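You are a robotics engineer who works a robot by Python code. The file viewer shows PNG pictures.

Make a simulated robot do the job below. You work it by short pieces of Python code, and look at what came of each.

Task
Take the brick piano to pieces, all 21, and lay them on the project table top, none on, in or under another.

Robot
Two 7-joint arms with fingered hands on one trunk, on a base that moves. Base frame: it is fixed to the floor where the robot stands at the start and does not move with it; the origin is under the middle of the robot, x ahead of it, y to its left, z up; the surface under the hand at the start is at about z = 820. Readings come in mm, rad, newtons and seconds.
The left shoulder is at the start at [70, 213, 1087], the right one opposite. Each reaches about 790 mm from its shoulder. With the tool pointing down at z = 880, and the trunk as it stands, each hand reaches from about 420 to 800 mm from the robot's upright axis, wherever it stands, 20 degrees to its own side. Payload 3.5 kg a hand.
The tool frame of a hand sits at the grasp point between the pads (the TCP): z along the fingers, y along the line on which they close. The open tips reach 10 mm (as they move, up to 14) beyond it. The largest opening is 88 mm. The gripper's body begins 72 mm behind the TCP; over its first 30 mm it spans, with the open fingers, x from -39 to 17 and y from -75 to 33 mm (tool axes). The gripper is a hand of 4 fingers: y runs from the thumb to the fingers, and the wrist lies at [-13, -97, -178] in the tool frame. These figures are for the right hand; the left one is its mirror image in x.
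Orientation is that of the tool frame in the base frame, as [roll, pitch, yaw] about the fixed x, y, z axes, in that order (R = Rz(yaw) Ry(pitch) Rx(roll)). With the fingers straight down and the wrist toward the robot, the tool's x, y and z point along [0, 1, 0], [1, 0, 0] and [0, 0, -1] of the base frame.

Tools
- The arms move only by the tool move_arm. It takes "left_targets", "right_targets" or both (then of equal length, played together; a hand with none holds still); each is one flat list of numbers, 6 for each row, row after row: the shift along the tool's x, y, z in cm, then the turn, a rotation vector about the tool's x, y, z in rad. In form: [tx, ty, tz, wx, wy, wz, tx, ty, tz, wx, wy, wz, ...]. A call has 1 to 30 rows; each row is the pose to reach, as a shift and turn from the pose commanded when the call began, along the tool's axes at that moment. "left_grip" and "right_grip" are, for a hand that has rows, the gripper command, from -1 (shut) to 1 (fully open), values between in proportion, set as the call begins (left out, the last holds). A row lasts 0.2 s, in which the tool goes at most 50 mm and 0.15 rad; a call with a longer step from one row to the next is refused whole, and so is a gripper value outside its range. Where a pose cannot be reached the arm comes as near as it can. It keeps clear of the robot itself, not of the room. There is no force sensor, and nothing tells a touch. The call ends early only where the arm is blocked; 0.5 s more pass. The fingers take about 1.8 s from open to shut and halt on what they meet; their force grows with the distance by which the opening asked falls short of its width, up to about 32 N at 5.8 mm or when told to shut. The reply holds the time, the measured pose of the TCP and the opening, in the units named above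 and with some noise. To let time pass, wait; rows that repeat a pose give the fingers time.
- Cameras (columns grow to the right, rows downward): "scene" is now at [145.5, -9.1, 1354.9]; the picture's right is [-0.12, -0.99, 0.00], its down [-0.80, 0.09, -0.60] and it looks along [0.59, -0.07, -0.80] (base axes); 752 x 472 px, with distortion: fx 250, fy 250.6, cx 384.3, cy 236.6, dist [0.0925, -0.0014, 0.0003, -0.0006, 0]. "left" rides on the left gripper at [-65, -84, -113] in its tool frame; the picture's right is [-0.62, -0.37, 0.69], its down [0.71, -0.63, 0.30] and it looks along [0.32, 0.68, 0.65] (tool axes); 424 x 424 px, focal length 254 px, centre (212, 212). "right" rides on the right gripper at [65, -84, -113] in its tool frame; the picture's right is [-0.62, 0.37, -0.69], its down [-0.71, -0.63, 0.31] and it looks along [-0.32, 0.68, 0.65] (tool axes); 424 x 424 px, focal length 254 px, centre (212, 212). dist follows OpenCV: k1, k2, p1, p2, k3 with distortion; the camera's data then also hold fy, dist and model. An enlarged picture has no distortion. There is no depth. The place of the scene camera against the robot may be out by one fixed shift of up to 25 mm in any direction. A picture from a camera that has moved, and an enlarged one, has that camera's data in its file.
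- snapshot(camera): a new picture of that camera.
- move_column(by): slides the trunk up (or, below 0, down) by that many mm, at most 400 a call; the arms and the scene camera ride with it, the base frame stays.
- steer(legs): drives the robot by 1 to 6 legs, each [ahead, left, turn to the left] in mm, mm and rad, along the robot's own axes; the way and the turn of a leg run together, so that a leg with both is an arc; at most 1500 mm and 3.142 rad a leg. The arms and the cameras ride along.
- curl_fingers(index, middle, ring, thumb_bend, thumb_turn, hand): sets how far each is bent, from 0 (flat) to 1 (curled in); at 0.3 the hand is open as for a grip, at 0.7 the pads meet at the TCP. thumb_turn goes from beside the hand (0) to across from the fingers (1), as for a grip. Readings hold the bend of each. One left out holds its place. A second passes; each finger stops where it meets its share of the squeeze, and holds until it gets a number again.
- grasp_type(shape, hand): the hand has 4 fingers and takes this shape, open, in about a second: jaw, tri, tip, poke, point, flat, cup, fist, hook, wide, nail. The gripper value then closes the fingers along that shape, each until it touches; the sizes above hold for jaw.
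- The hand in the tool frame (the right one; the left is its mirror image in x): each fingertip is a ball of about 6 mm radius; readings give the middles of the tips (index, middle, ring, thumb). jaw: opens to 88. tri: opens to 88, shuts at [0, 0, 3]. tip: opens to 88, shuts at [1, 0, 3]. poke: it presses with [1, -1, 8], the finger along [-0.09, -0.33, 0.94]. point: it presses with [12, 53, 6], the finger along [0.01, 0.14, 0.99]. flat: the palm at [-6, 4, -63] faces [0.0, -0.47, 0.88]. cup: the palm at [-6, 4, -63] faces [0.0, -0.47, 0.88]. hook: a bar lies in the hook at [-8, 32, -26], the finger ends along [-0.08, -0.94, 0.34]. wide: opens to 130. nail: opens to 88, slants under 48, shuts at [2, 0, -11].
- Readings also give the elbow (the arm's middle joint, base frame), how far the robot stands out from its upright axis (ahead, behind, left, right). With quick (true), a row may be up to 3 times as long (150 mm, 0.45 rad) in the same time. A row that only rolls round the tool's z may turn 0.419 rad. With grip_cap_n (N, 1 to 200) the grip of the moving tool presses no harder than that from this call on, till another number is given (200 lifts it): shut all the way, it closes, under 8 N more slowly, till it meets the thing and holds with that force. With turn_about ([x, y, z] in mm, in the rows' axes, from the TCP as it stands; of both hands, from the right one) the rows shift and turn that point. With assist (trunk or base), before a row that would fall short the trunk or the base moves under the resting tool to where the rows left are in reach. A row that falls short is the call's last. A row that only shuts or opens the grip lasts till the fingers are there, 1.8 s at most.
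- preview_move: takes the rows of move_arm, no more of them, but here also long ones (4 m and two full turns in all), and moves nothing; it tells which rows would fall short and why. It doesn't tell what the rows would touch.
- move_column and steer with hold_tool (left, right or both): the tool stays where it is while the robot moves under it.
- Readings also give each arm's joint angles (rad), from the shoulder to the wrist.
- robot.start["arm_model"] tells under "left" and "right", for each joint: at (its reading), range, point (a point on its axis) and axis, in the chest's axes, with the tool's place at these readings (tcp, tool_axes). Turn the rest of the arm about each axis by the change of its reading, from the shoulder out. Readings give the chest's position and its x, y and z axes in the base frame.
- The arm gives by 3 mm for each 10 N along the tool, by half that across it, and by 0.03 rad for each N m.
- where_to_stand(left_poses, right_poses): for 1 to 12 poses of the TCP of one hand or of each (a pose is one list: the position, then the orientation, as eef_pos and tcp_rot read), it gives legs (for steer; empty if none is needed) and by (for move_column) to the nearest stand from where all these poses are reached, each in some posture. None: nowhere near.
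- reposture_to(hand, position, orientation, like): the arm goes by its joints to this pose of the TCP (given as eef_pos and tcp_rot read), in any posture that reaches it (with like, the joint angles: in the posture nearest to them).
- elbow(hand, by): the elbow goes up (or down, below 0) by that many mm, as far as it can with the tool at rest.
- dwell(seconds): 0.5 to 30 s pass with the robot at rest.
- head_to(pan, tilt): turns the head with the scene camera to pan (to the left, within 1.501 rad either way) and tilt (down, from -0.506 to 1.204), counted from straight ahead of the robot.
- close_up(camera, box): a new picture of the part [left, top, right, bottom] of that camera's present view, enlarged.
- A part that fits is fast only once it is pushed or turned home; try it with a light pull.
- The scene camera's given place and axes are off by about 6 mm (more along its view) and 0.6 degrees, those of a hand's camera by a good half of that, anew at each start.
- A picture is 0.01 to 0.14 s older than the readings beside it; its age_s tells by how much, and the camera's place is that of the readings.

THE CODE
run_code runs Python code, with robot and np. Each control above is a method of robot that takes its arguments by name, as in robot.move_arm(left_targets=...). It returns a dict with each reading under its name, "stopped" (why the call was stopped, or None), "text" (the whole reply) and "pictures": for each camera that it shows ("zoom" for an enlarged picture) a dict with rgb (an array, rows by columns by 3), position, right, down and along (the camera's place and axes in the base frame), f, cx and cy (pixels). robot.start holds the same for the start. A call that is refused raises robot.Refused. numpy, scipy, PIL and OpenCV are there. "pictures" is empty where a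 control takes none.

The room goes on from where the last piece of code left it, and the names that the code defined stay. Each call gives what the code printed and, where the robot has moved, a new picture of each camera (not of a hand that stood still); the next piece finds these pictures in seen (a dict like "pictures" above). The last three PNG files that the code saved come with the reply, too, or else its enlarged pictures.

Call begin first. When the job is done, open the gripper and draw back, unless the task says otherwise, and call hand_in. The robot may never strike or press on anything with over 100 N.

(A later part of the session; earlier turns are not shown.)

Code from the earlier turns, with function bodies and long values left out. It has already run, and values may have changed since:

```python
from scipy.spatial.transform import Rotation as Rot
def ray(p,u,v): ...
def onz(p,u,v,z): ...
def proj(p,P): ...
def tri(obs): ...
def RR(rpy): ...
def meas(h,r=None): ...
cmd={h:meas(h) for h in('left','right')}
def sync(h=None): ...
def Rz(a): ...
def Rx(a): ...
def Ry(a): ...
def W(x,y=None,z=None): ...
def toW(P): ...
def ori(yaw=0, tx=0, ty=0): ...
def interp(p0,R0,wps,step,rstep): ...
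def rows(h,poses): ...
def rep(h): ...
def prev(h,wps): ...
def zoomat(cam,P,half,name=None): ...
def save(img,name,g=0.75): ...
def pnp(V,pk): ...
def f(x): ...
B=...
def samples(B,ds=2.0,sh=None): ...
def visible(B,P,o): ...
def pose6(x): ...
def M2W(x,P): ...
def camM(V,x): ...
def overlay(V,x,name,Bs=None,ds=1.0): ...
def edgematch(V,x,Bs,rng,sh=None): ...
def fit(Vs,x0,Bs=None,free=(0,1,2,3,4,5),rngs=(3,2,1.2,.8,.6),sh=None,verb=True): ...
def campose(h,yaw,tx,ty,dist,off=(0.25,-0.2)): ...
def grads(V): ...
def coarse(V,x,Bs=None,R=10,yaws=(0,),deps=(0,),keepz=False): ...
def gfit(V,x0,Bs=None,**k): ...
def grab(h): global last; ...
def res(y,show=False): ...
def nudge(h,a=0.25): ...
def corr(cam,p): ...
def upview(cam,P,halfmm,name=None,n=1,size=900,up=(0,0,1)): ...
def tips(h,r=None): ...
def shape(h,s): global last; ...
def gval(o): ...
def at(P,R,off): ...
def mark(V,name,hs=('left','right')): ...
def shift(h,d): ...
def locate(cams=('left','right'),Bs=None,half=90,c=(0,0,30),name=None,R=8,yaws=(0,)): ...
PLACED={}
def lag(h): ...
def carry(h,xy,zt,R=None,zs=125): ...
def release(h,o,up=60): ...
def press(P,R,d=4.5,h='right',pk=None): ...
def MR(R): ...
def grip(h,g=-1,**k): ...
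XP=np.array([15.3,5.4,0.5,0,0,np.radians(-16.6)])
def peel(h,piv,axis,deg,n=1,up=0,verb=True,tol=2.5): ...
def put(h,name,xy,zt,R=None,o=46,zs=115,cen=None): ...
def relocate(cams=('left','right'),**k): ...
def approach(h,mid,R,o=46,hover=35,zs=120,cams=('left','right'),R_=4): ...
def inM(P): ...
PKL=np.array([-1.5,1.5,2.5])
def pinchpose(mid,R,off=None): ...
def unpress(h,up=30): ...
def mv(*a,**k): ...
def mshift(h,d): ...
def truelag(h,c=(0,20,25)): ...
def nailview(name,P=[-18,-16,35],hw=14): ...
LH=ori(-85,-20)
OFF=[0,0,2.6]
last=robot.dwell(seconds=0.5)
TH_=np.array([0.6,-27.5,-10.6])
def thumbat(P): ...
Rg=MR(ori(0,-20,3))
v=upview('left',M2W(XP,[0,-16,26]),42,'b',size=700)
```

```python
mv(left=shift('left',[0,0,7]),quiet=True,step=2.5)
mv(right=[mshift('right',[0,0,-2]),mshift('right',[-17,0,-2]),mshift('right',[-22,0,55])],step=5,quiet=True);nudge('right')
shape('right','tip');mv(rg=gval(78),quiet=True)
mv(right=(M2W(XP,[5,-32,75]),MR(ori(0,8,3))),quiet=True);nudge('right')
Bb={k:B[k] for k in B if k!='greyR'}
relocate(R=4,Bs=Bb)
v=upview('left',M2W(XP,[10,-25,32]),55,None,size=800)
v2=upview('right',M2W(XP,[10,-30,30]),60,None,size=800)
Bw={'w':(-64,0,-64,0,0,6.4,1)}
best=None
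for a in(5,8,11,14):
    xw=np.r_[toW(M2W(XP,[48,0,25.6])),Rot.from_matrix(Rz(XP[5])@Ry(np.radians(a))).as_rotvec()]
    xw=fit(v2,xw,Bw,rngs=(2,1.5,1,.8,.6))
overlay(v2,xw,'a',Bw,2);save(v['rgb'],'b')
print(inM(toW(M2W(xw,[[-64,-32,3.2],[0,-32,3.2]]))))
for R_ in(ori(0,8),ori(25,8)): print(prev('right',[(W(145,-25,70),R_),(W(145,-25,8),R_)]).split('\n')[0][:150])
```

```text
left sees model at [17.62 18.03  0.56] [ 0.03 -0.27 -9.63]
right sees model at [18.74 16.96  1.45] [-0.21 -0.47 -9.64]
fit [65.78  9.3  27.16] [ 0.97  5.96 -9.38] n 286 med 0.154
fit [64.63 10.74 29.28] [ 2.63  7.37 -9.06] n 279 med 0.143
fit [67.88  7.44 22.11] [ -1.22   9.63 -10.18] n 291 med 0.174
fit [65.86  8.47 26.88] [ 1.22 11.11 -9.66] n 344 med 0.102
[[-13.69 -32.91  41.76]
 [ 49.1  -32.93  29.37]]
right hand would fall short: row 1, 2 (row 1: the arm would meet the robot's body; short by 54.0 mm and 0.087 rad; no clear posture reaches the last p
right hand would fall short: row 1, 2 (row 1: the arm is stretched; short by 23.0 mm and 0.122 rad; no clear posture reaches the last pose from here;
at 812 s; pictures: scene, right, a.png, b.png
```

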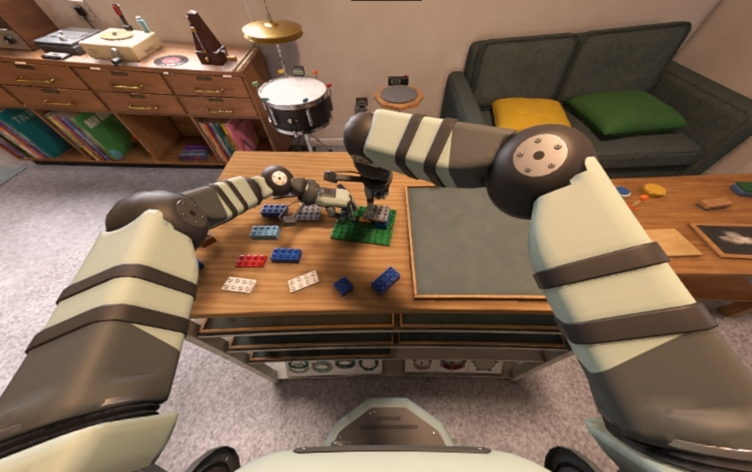

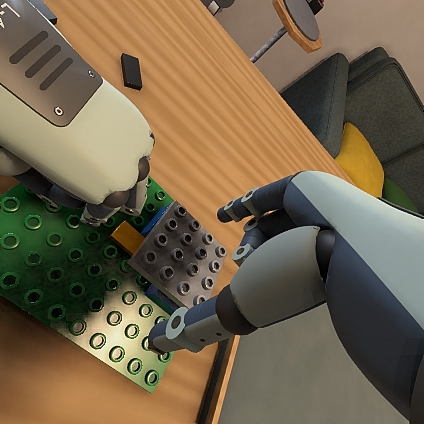

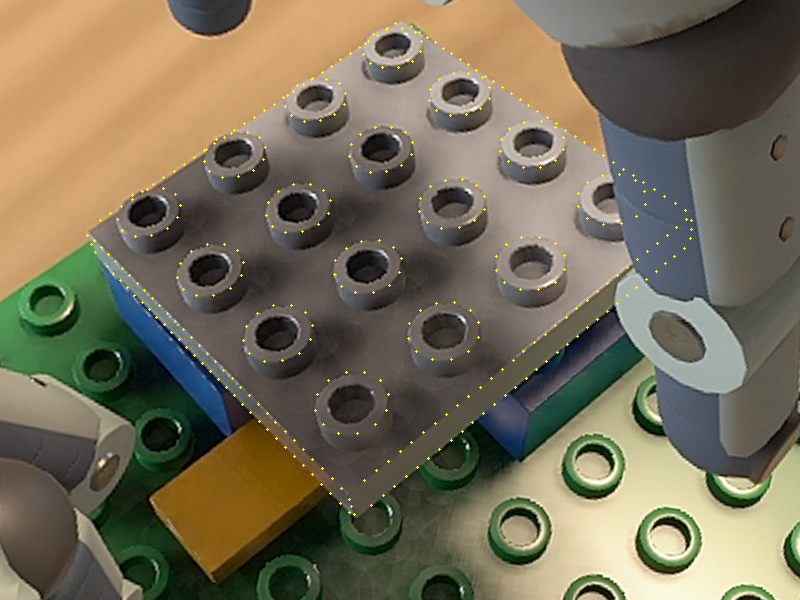

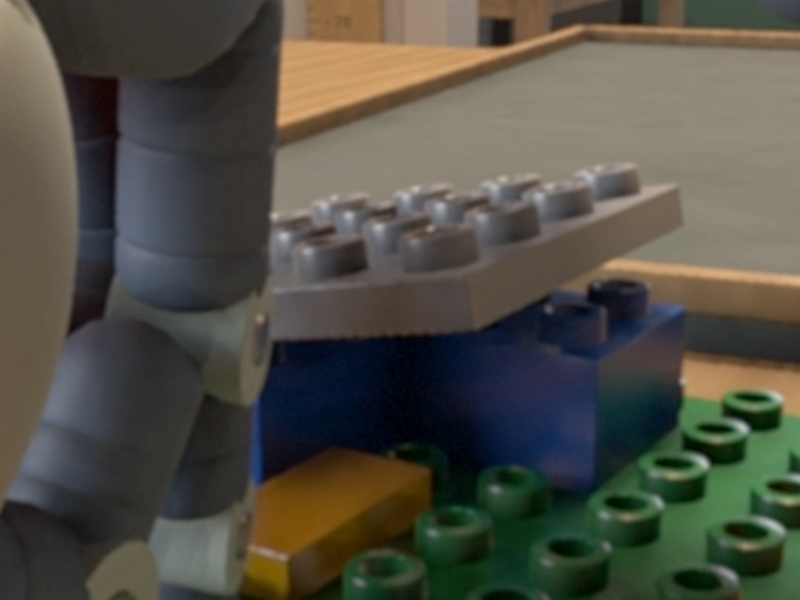

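```python
print(B.keys()); print(XP); print(OFF)
r=robot.snapshot(camera='scene')
from PIL import Image
Image.fromarray(r['pictures']['scene']['rgb']).resize((1504,944),Image.LANCZOS).save('s.png')
```

```text
dict_keys(['base', 'legFR', 'legBR', 'greyR', 'pedal'])
[18.18 17.5   0.5   0.    0.   -0.17]
[0, 0, 2.6]
at 812 s; pictures: s.png
```

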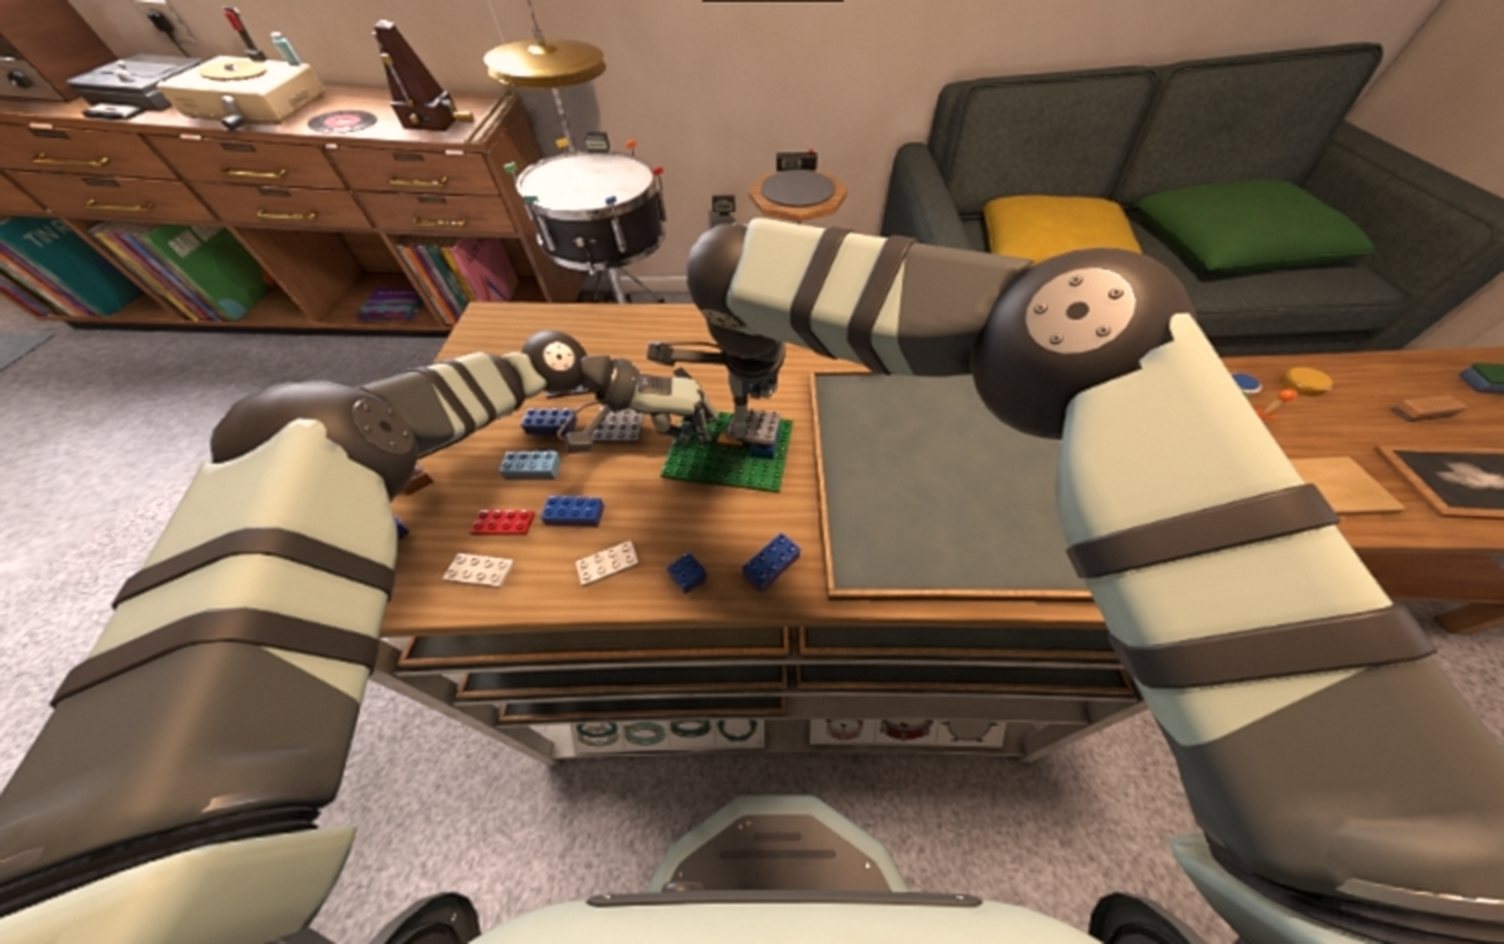

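```python
Bs={k:v for k,v in B.items() if k!='greyR'}
V=upview('left',M2W(XP,[16,-32,25]),70,'l')
V=upview('right',M2W(XP,[16,-32,25]),70,'r')
V=upview('scene',W(-90,30,0),(170,110),'s',n=2,size=1200)
print(lag('left'),tips('right'))
R=ori(80,0,0)
print(prev('right',[(W(10,-15,115),cmd['right'][1]),(W(-98,72,115),R),(W(-98,72,9),R)]))
```

```text
[ 1.94 -0.03  5.06] [[ 59.35 -19.39  65.72]
 [ 17.05 -20.98 114.86]
 [ 12.95 -33.64 120.43]
 [-28.47  -3.09  79.01]]
every row is in reach
right fingertips at the last pose, as now bent (base frame): [[498.0, 372.0, 826.0], [493.0, 323.0, 868.0], [506.0, 317.0, 874.0], [476.0, 283.0, 826.0]]
at 812 s; pictures: scene, l.png, r.png, s.png
```

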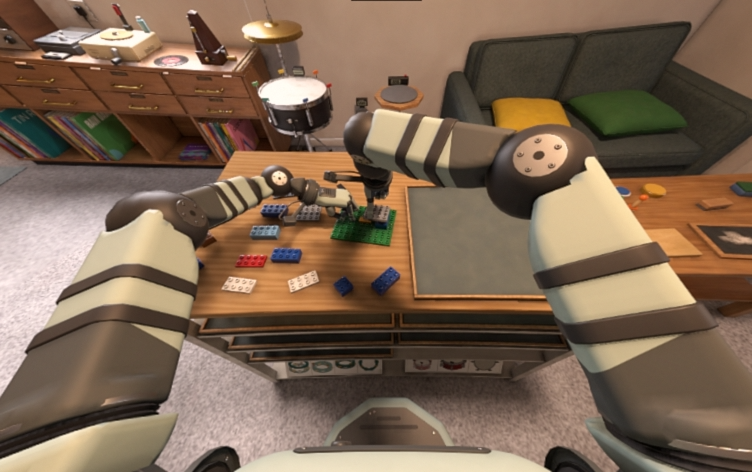

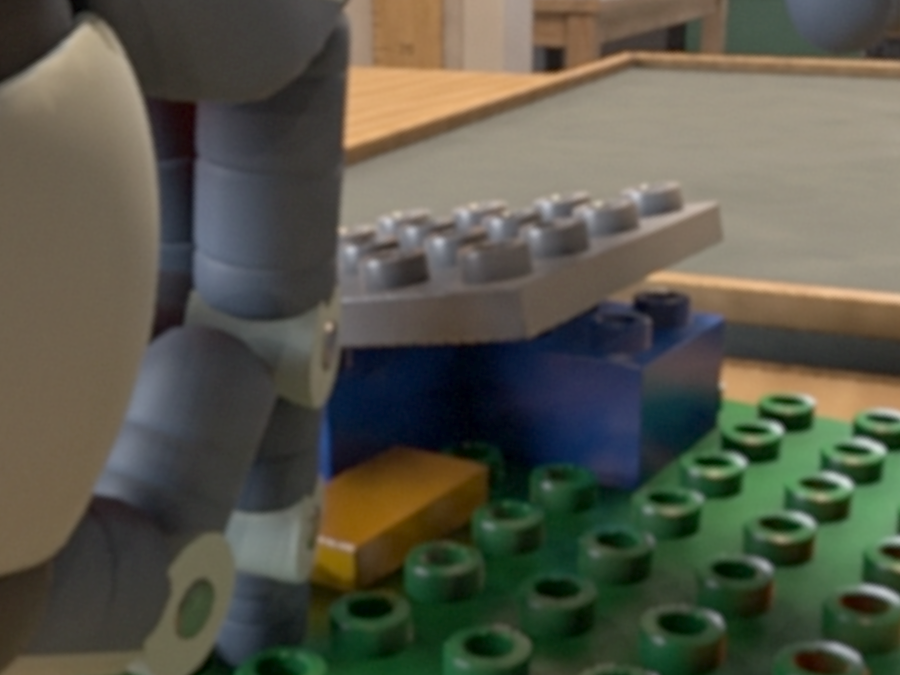

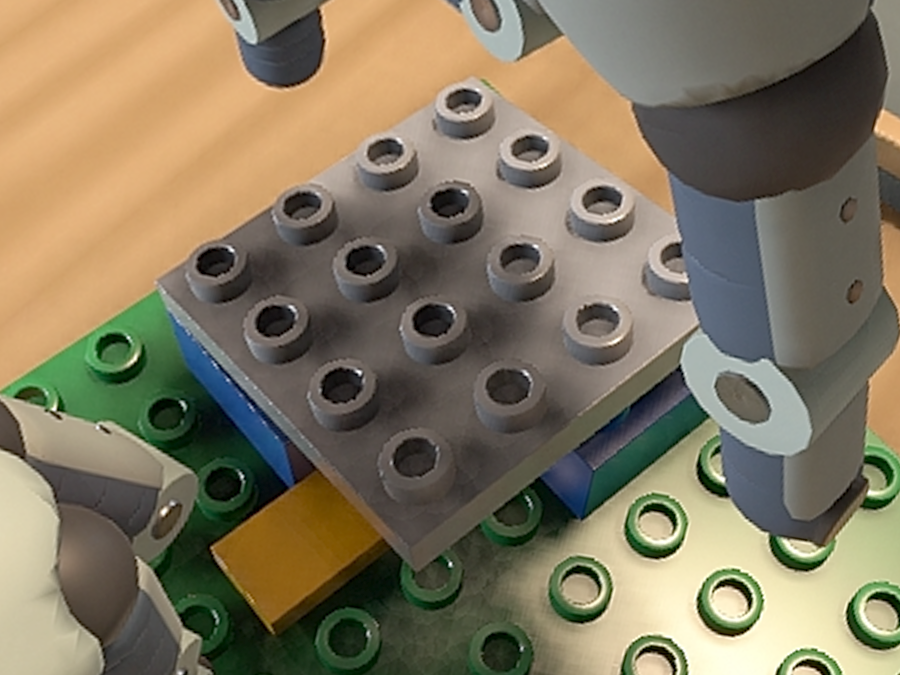

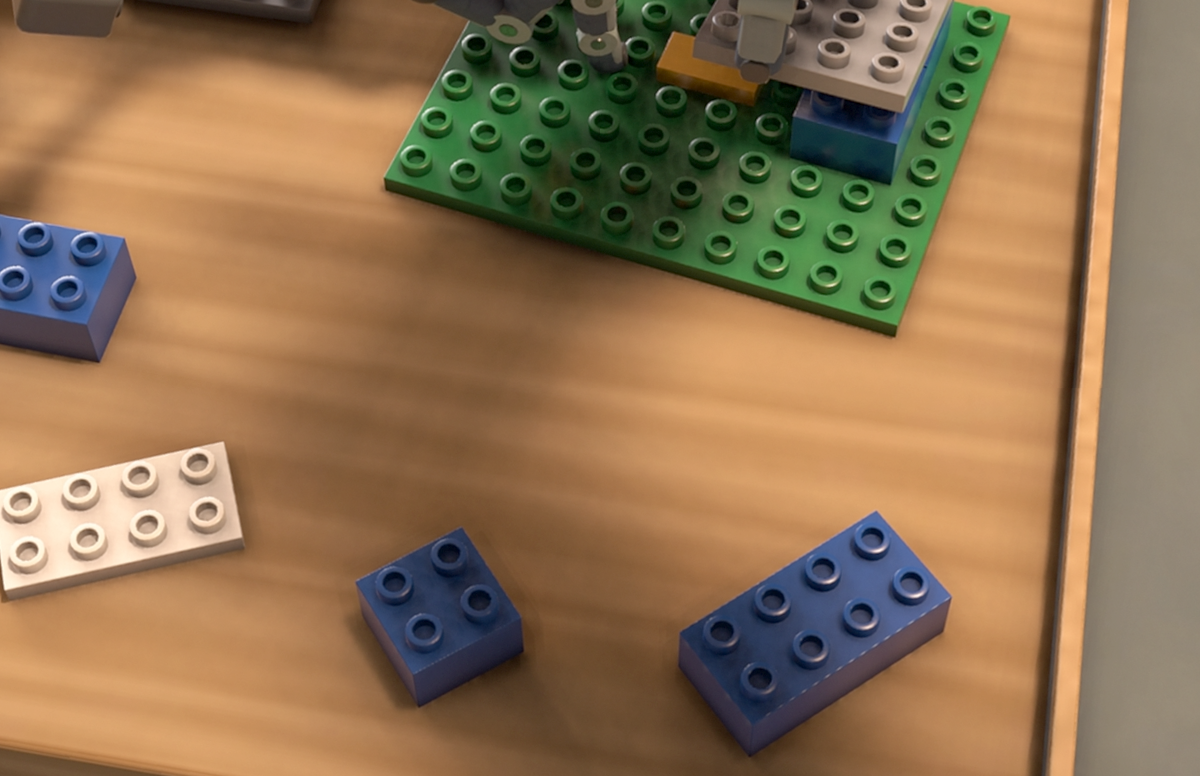

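```python
OFF=[0,0,3.3]
mid=[17.5,-32,35.2];Rg=ori(0,9)
G=pinchpose(mid,Rg)
mv(right=[(G[0]+[0,0,25],G[1]),(G[0]+[0,0,8],G[1])],step=10,quiet=True);nudge('right')
mv(right=G,step=4,quiet=True);nudge('right')
print(lag('right'),[inM(t) for t in tips('right')[[0,3]]])
V=upview('left',M2W(XP,[16,-32,25]),70,'l')
V=upview('right',M2W(XP,[16,-32,25]),70,'r')
```

```text
[0.22 1.62 0.03] [array([ 61.39, -30.11,  28.4 ]), array([-27.66, -29.51,  43.36])]
at 814 s; pictures: scene, right, l.png, r.png
```

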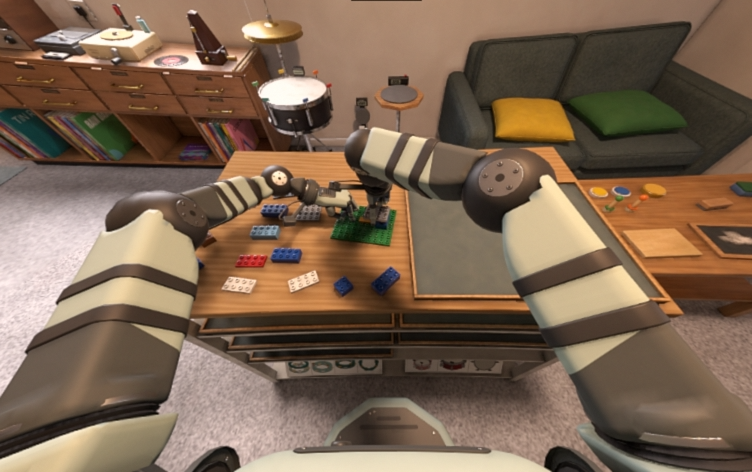

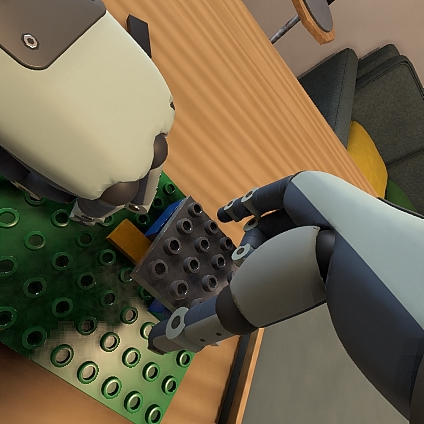

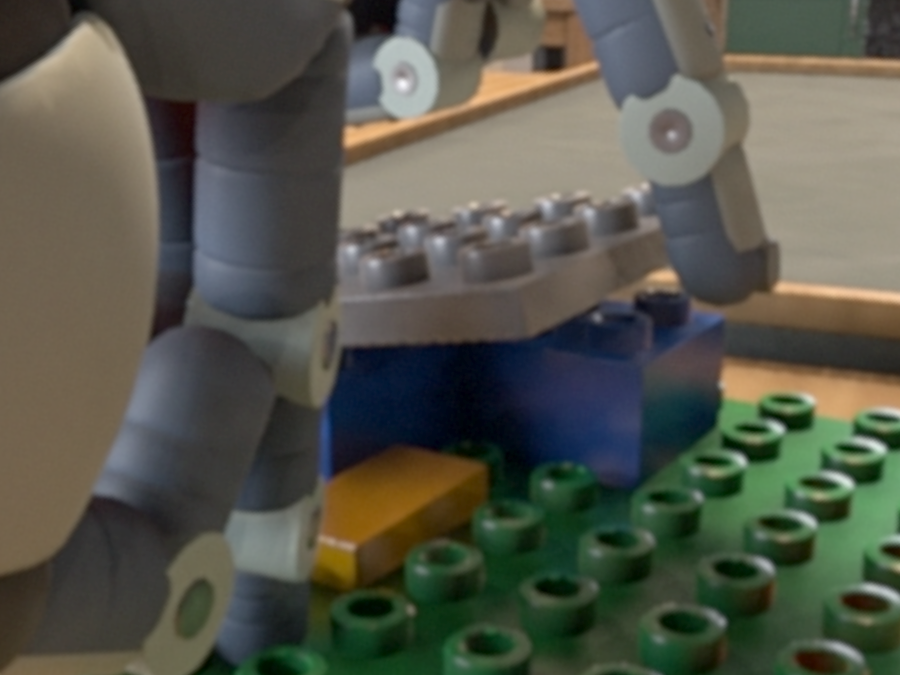

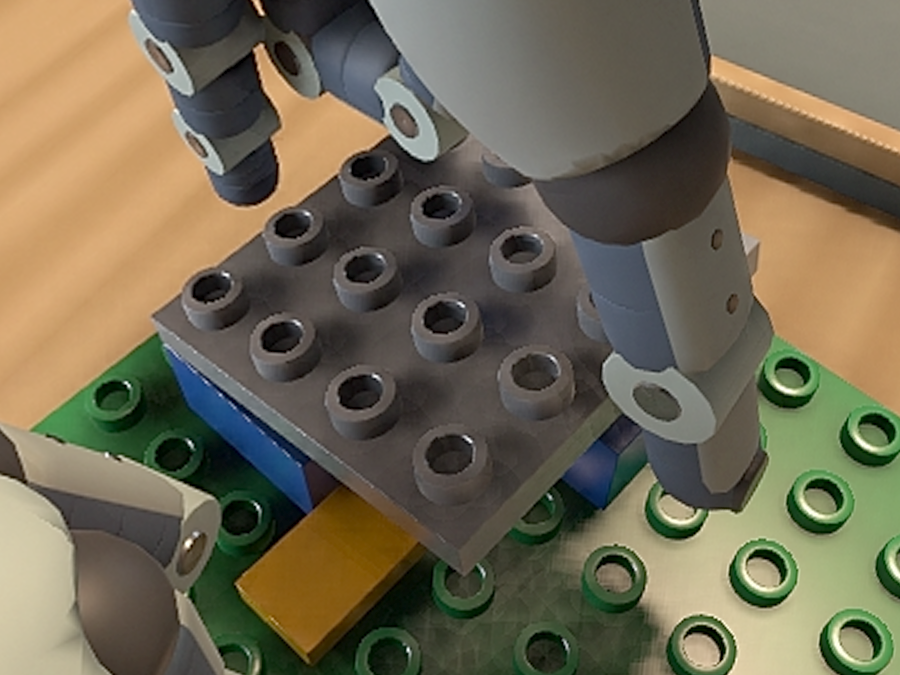

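```python
G=pinchpose([17.8,-33.5,34.6],ori(0,10.5))
mv(right=G,step=4,quiet=True)
mv(rg=gval(69),quiet=True,hold=2)
print(lag('right'),[inM(t) for t in tips('right')[[0,3]]],last['right_opening'])
grip('right',gval(48),grip_cap_n=14)
print(lag('right'),[inM(t) for t in tips('right')[[0,3]]],last['right_opening'])
V=upview('left',M2W(XP,[16,-32,25]),70,'l')
V=upview('right',M2W(XP,[16,-32,25]),70,'r')
```

```text
[-0.51  0.25  0.85] [array([ 52.89, -33.24,  28.53]), array([-20.29, -33.24,  42.52])] 66.9
right grip 63.3 [ 62.09 -23.85  28.64  -5.57 -12.77  42.28]
[-0.4   0.06  0.85] [array([ 50.21, -33.41,  28.14]), array([-18.35, -33.81,  41.78])] 63.3
at 818 s; pictures: scene, right, l.png, r.png
```

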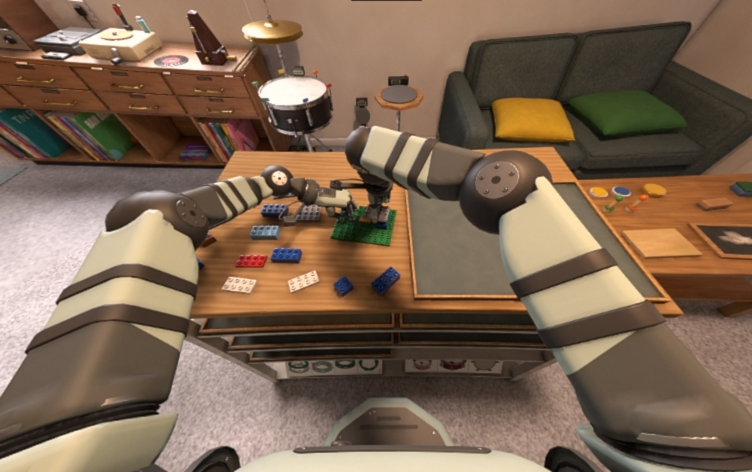

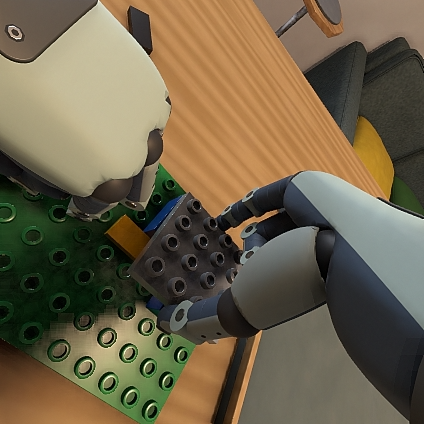

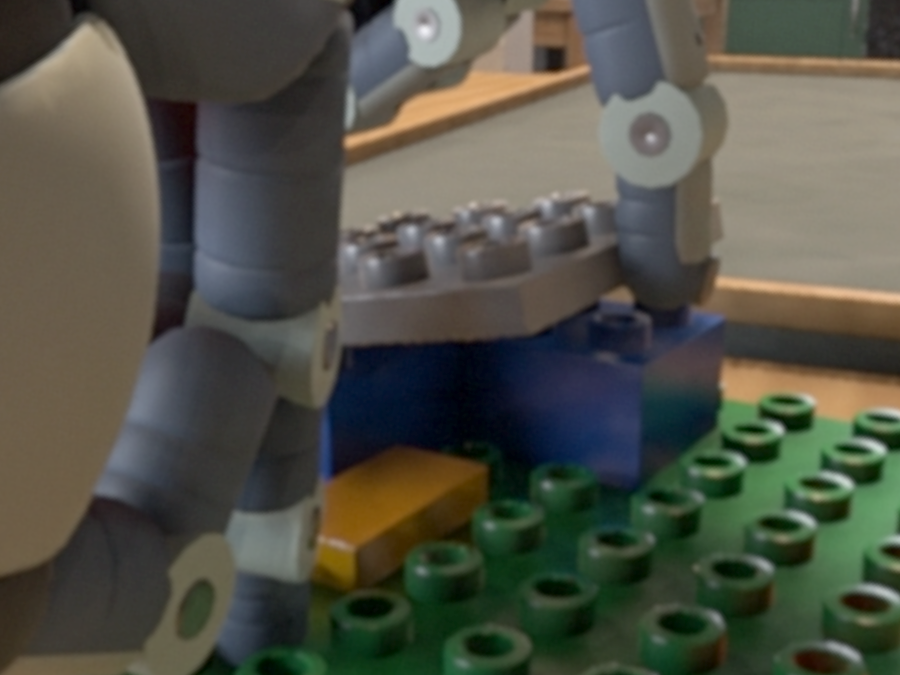

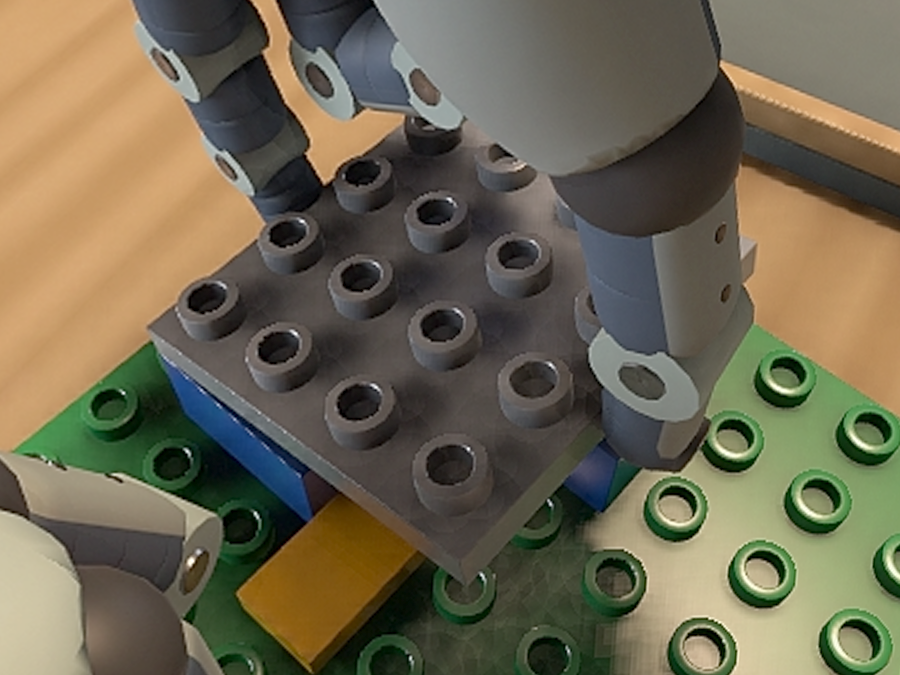

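```python
ok=peel('right',[48,-32,25.6],[0,1,0],3,n=2,up=0.8)
if ok: ok=peel('right',[48,-32,27],[0,1,0],1,n=3,up=1.8)
V=upview('left',M2W(XP,[16,-32,35]),70,'l')
V=upview('right',M2W(XP,[16,-32,35]),70,'r')
```

```text
lag [-0.16  1.54 -0.48] other [1.83 0.16 5.06] open 62.8 [  0.1  33.6   4.5  -0.3 -36.3   3.6]
lag [-0.16  0.91  0.62] other [1.93 0.07 5.06] open 62.8 [  0.1  33.6   4.5  -0.3 -36.3   3.6]
lag [-0.34 -0.44 -1.07] other [1.93 0.17 5.06] open 62.8 [  0.1  33.6   4.5  -0.3 -36.3   3.6]
lag [-0.2  -0.56 -0.25] other [1.73 0.15 5.06] open 62.8 [  0.1  33.6   4.5  -0.3 -36.3   3.6]
lag [-0.54  0.28 -0.93] other [1.82 0.26 5.06] open 62.8 [  0.1  33.6   4.5  -0.3 -36.3   3.6]
at 822 s; pictures: scene, right, l.png, r.png
```

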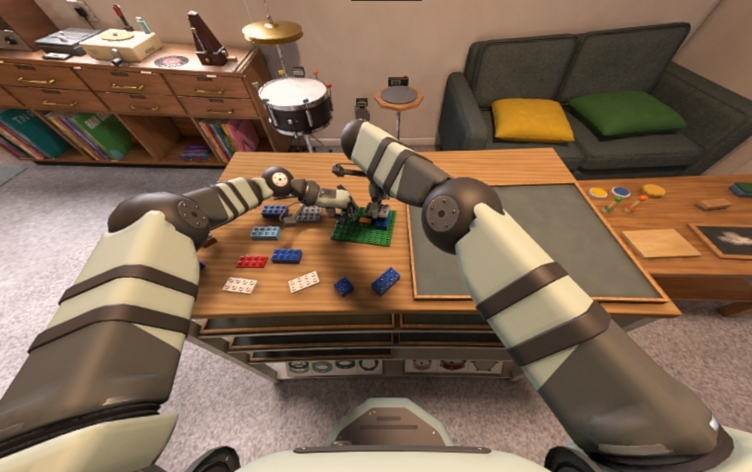

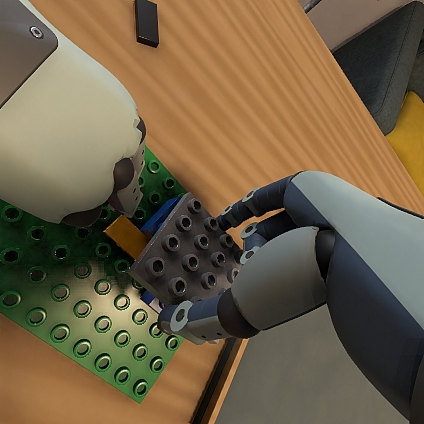

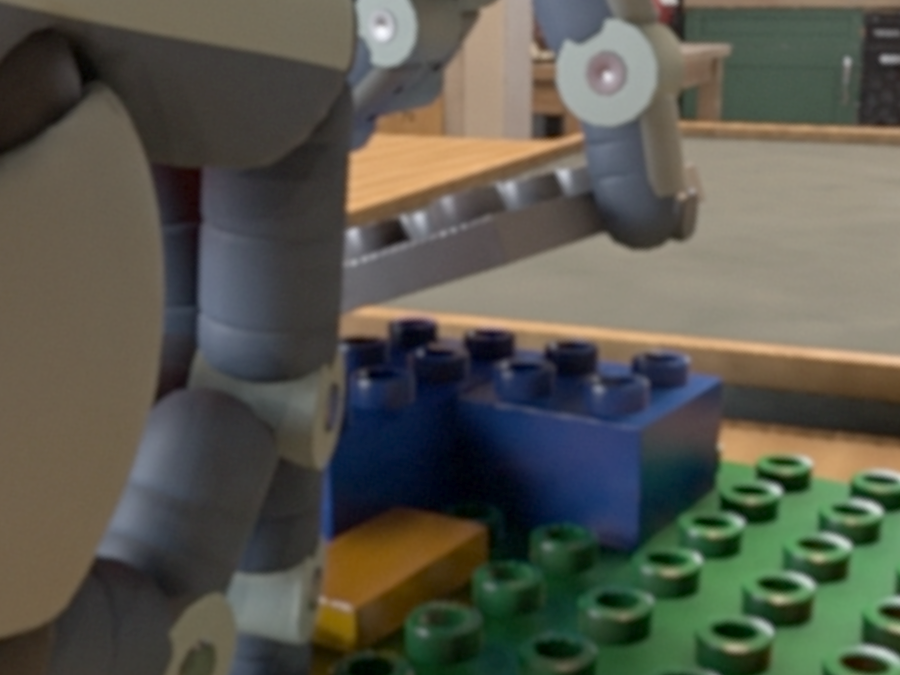

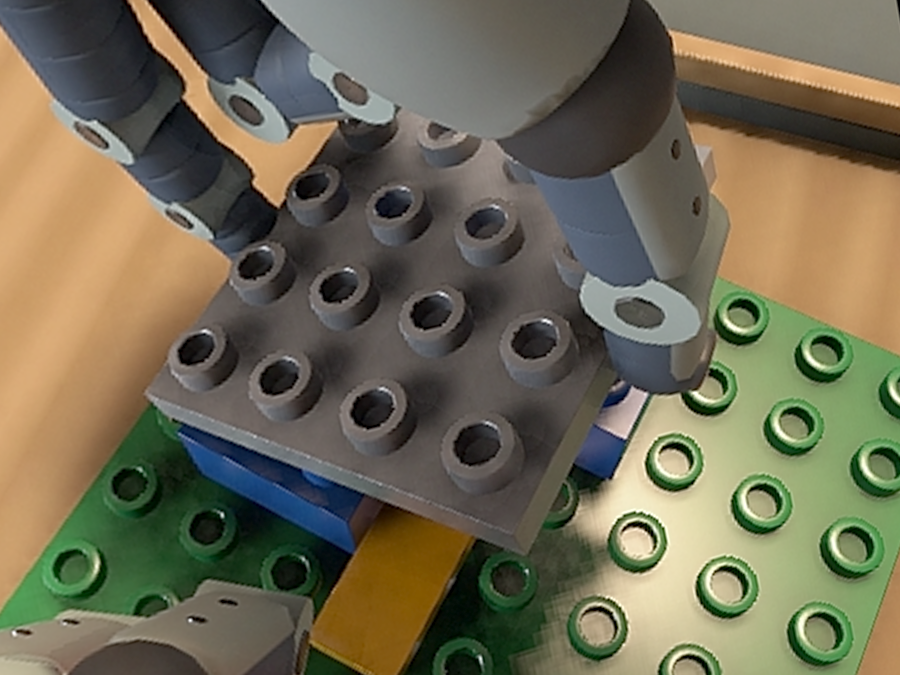

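```python
p=toW(cmd['right'][0])
mv(right=[shift('right',[0,0,15]),(W(p[0]-30,p[1]-5,90),MR(ori(0,0)))],step=12,quiet=True);nudge('right')
R=ori(80,0,0)
mv(right=[(W(-100,20,90),ori(40,0)),(W(-100,72,60),R),(W(-100,72,25),R)],step=20,quiet=True);nudge('right')
print(last['right_opening'],lag('right'),tips('right')[[0,3]])
V=upview('scene',W(-90,50,0),(150,100),'s',n=1,size=1200)
V=upview('right',W(-100,72,15),80,'r')
```

```text
62.6 [0.22 0.73 0.22] [[ -94.01  106.1    20.85]
 [-105.69   37.18   21.64]]
at 828 s; pictures: scene, right, s.png, r.png
```

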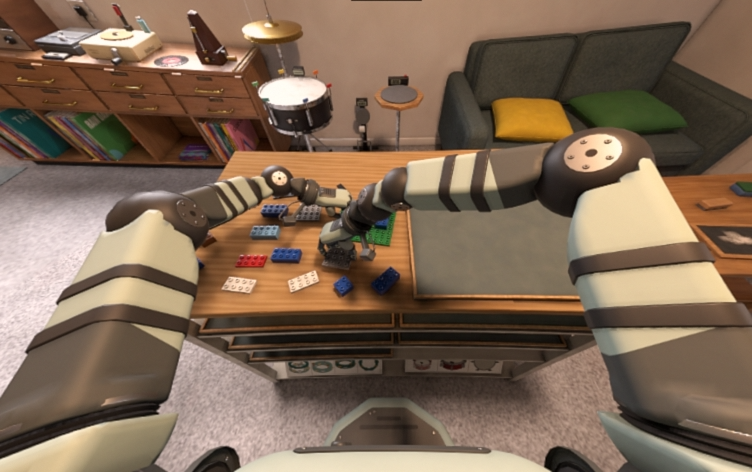

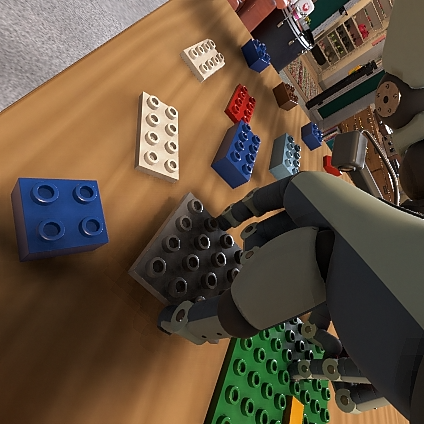

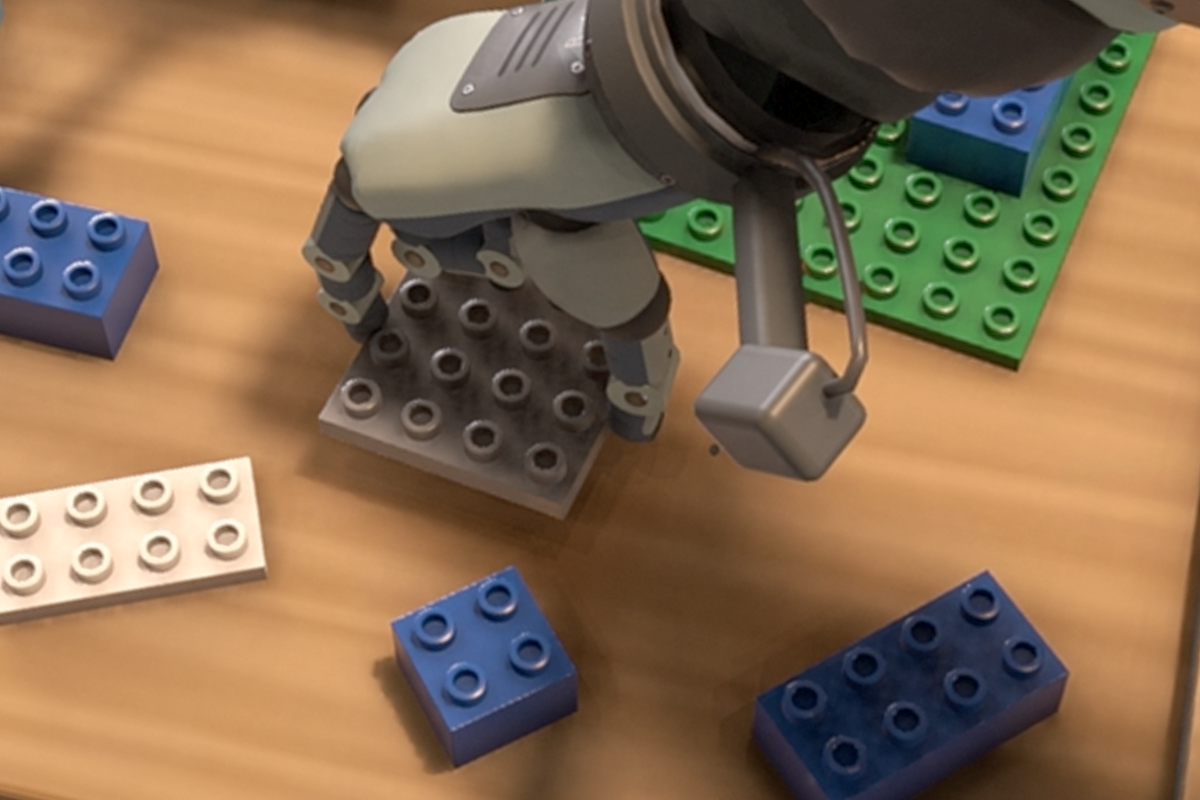

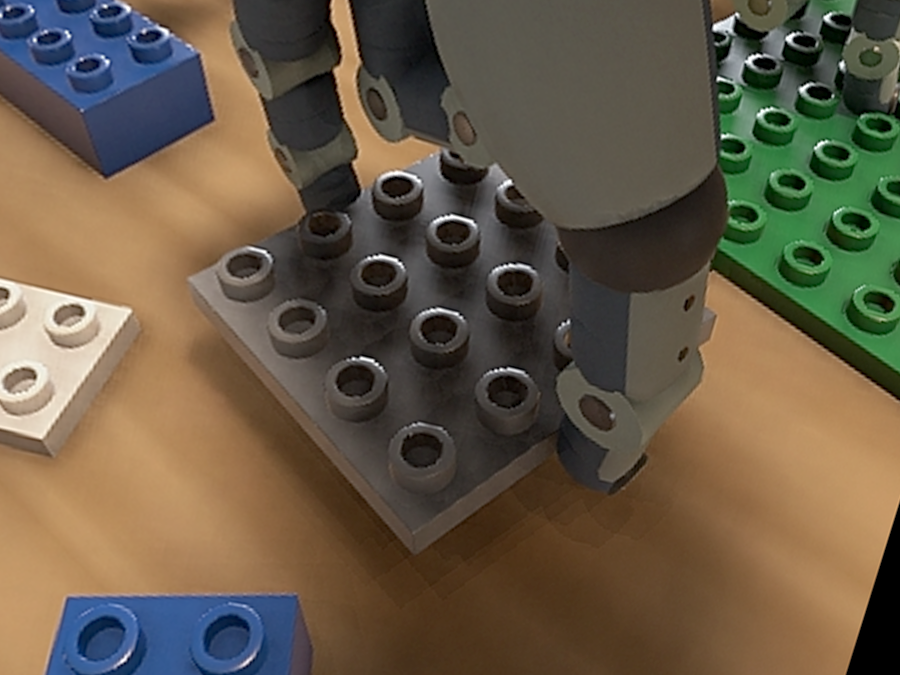

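```python
def put2(h,name,xy,zt,R=None,o=46,up=70):
    R=cmd[h][1] if R is None else R
    mv(**{h:(W(xy[0],xy[1],zt+12),R)},step=10,quiet=True);nudge(h)
    mv(**{h:(W(xy[0],xy[1],zt+3),R)},step=6,quiet=True);nudge(h)
    for i in range(6):
        mv(**{h:shift(h,[0,0,-1.5])},quiet=True)
        print(toW(cmd[h][0]),lag(h))
        if lag(h)[2]>1.3 and i>0:break
    release(h,o,up);PLACED[name]=xy
put2('right','greyR',(-95,72),9,o=76)
B.pop('greyR')
V=upview('scene',W(-60,30,0),(170,110),'s',n=1,size=1200)
V=upview('right',W(-95,72,5),80,'r')
```

```text
[-94.91  72.03  10.6 ] [0.15 0.47 0.1 ]
[-94.91  72.03   9.1 ] [-0.82  0.01  1.2 ]
[-94.91  72.03   7.6 ] [-0.72  0.01  2.6 ]
at 836 s; pictures: scene, right, s.png, r.png
```

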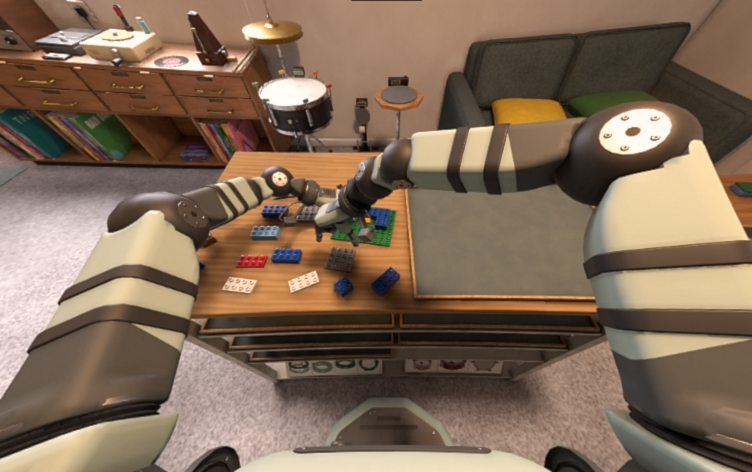

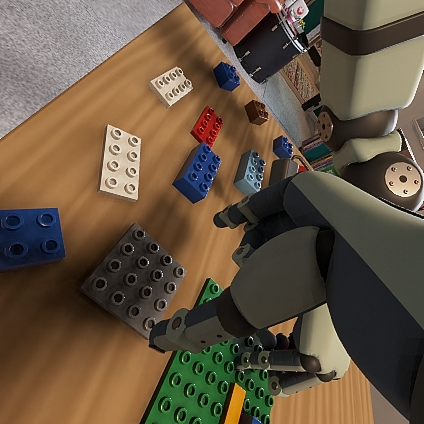

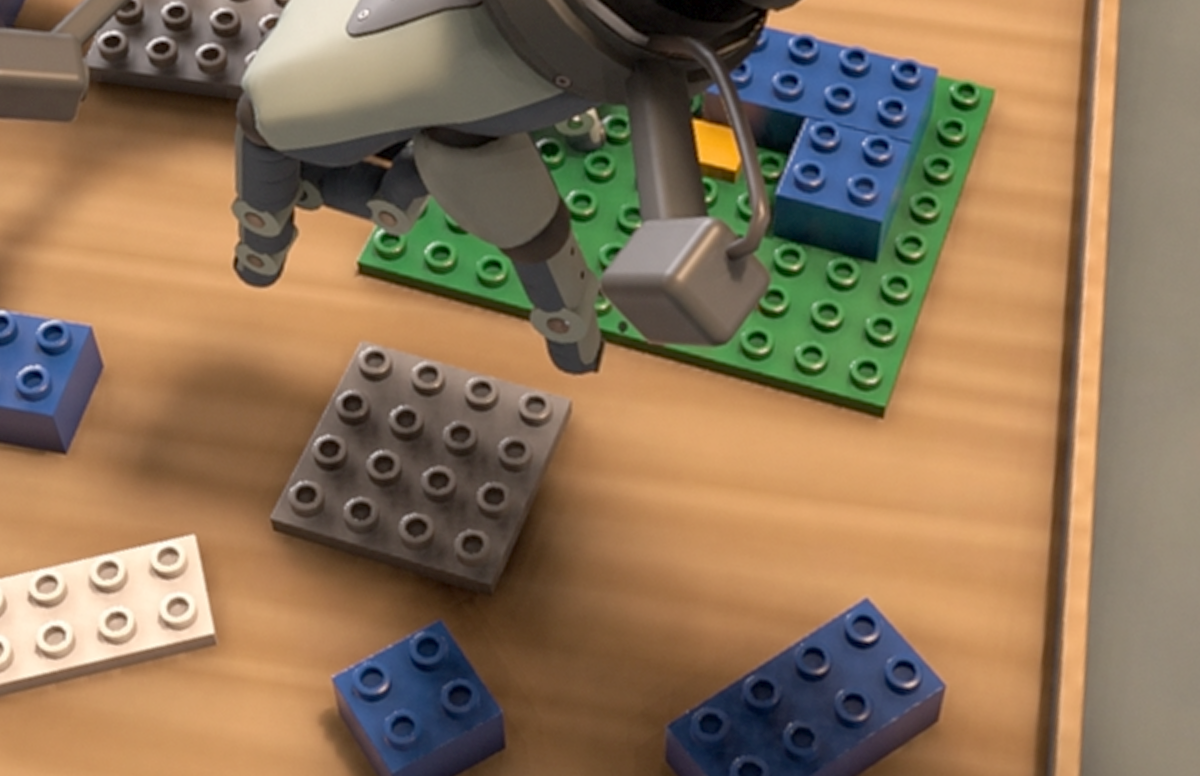

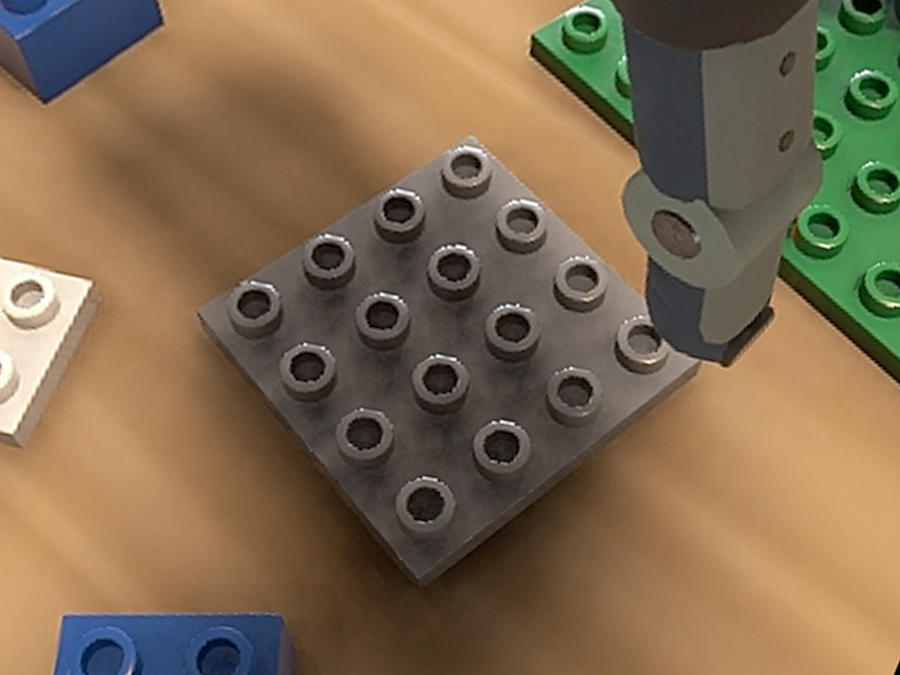

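```python
OFF=[0,0,2.6]
mv(rg=gval(44),quiet=True,grip_cap_n=200)
Rg=ori(90,-7)
G=pinchpose([0,-48,20],Rg)
print(prev('right',[(G[0]+[0,0,60],G[1]),G]))
approach('right',[0,-48,20],Rg,o=44,zs=85,cams=('right',))
print(XP,lag('right'),[inM(t) for t in tips('right')[[0,3]]])
V=upview('left',M2W(XP,[0,-48,20]),60,'l')
V=upview('right',M2W(XP,[0,-48,20]),60,'r')
```

```text
every row is in reach
right fingertips at the last pose, as now bent (base frame): [[594.0, 245.0, 843.0], [593.0, 209.0, 881.0], [605.0, 202.0, 888.0], [581.0, 192.0, 836.0]]
right sees model at [19.38 16.92  1.04] [ 0.04  0.16 -9.64]
right at [ 12.75 -31.74  23.79] err [ 1.46 -1.02  0.71] rot [-0.07 -0.22 -0.25] open 43.6
[19.38 16.92  0.5   0.    0.   -0.17] [ 1.46 -1.02  0.71] [array([  1.93, -21.54,  23.84]), array([  1.81, -76.26,  18.16])]
at 842 s; pictures: scene, right, l.png, r.png
```

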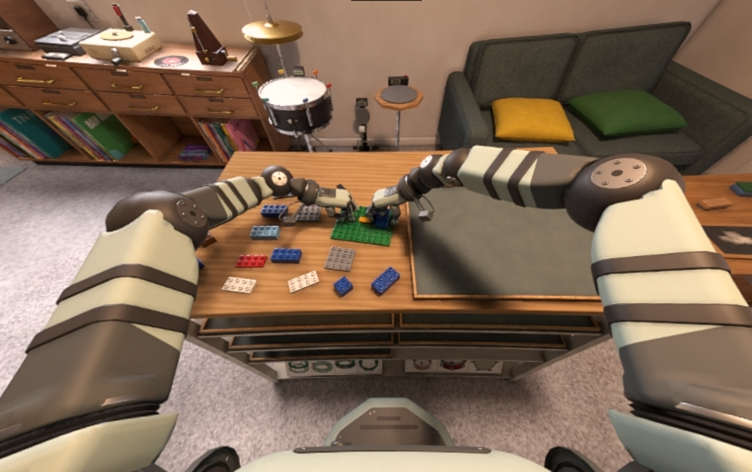

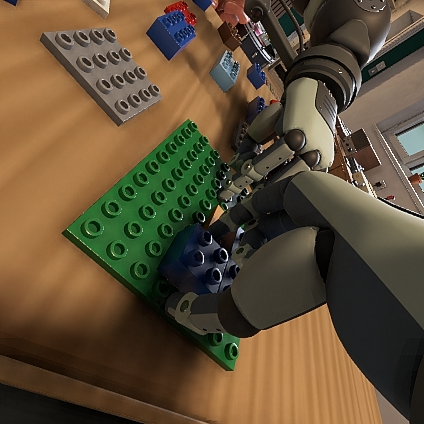

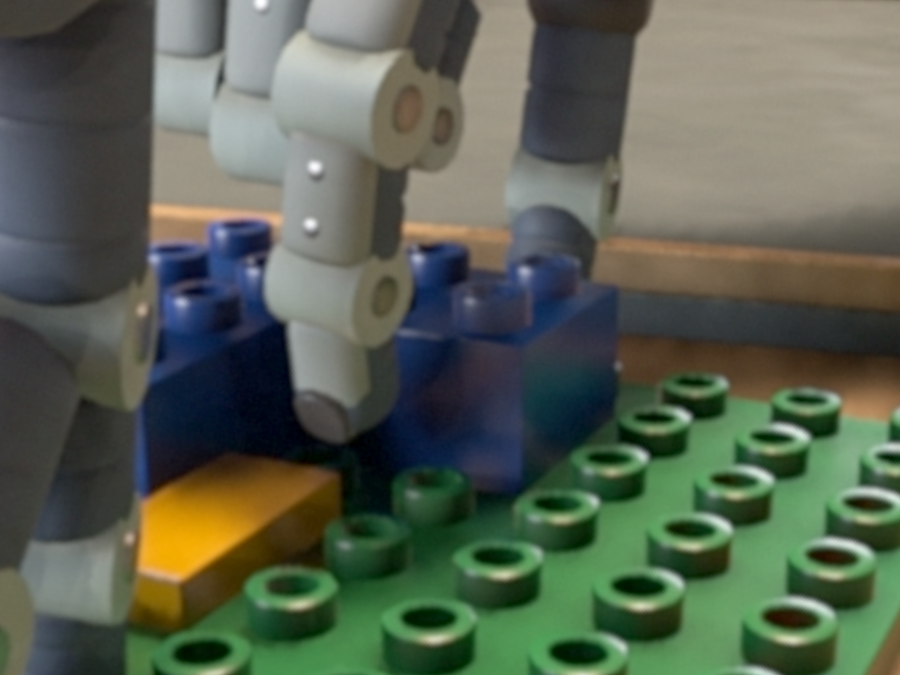

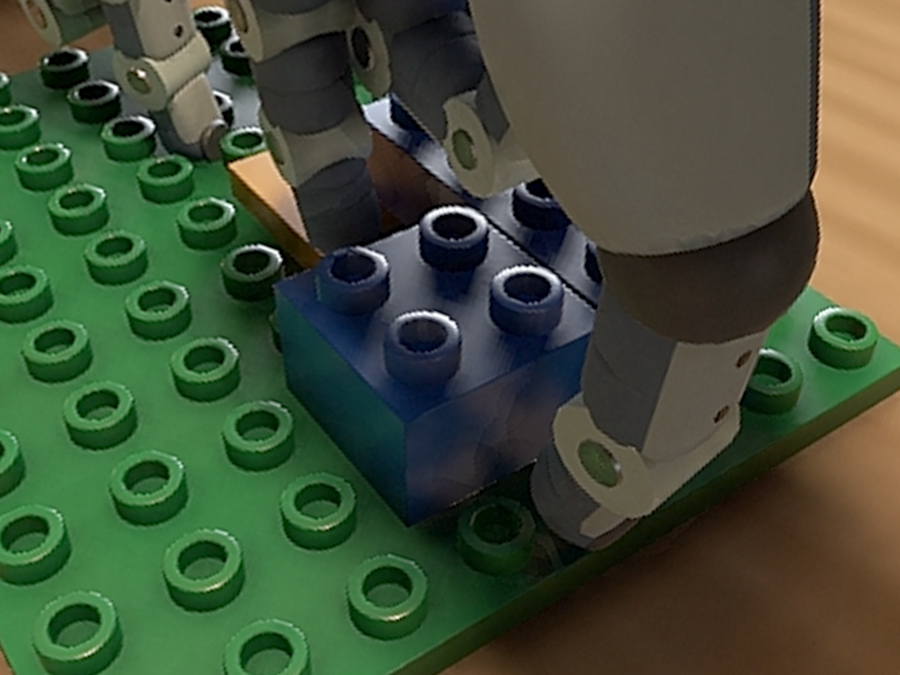

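```python
mv(right=mshift('right',[-2,0.8,-1]),quiet=True)
grip('right',gval(14))
print(lag('right'),[inM(t) for t in tips('right')[[0,3]]])
ok=peel('right',[0,-64,6.4],[1,0,0],4,n=3,up=0.6)
V=upview('left',M2W(XP,[0,-48,20]),60,'l')
V=upview('right',M2W(XP,[0,-48,20]),60,'r')
```

```text
right grip 23.0 [ 12.68 -12.75  22.84   5.63 -52.21  16.91]
[0.05 0.05 0.51] [array([ -1.64, -30.37,  22.34]), array([ -1.98, -70.45,  16.41])]
lag [-1.34 -0.88  1.  ] other [1.83 0.16 5.16] open 22.5 [ -0.3  17.    1.8   0.3 -23.3   2.4]
lag [-0.49 -0.58 -0.43] other [ 1.74 -0.04  5.16] open 22.1 [ -0.2  15.4   1.9   0.3 -23.3   2.4]
lag [-0.92 -1.8  -0.18] other [ 1.75 -0.24  5.16] open 21.9 [  0.1  15.1   1.9  -0.6 -21.7   1.2]
at 850 s; pictures: scene, right, l.png, r.png
```

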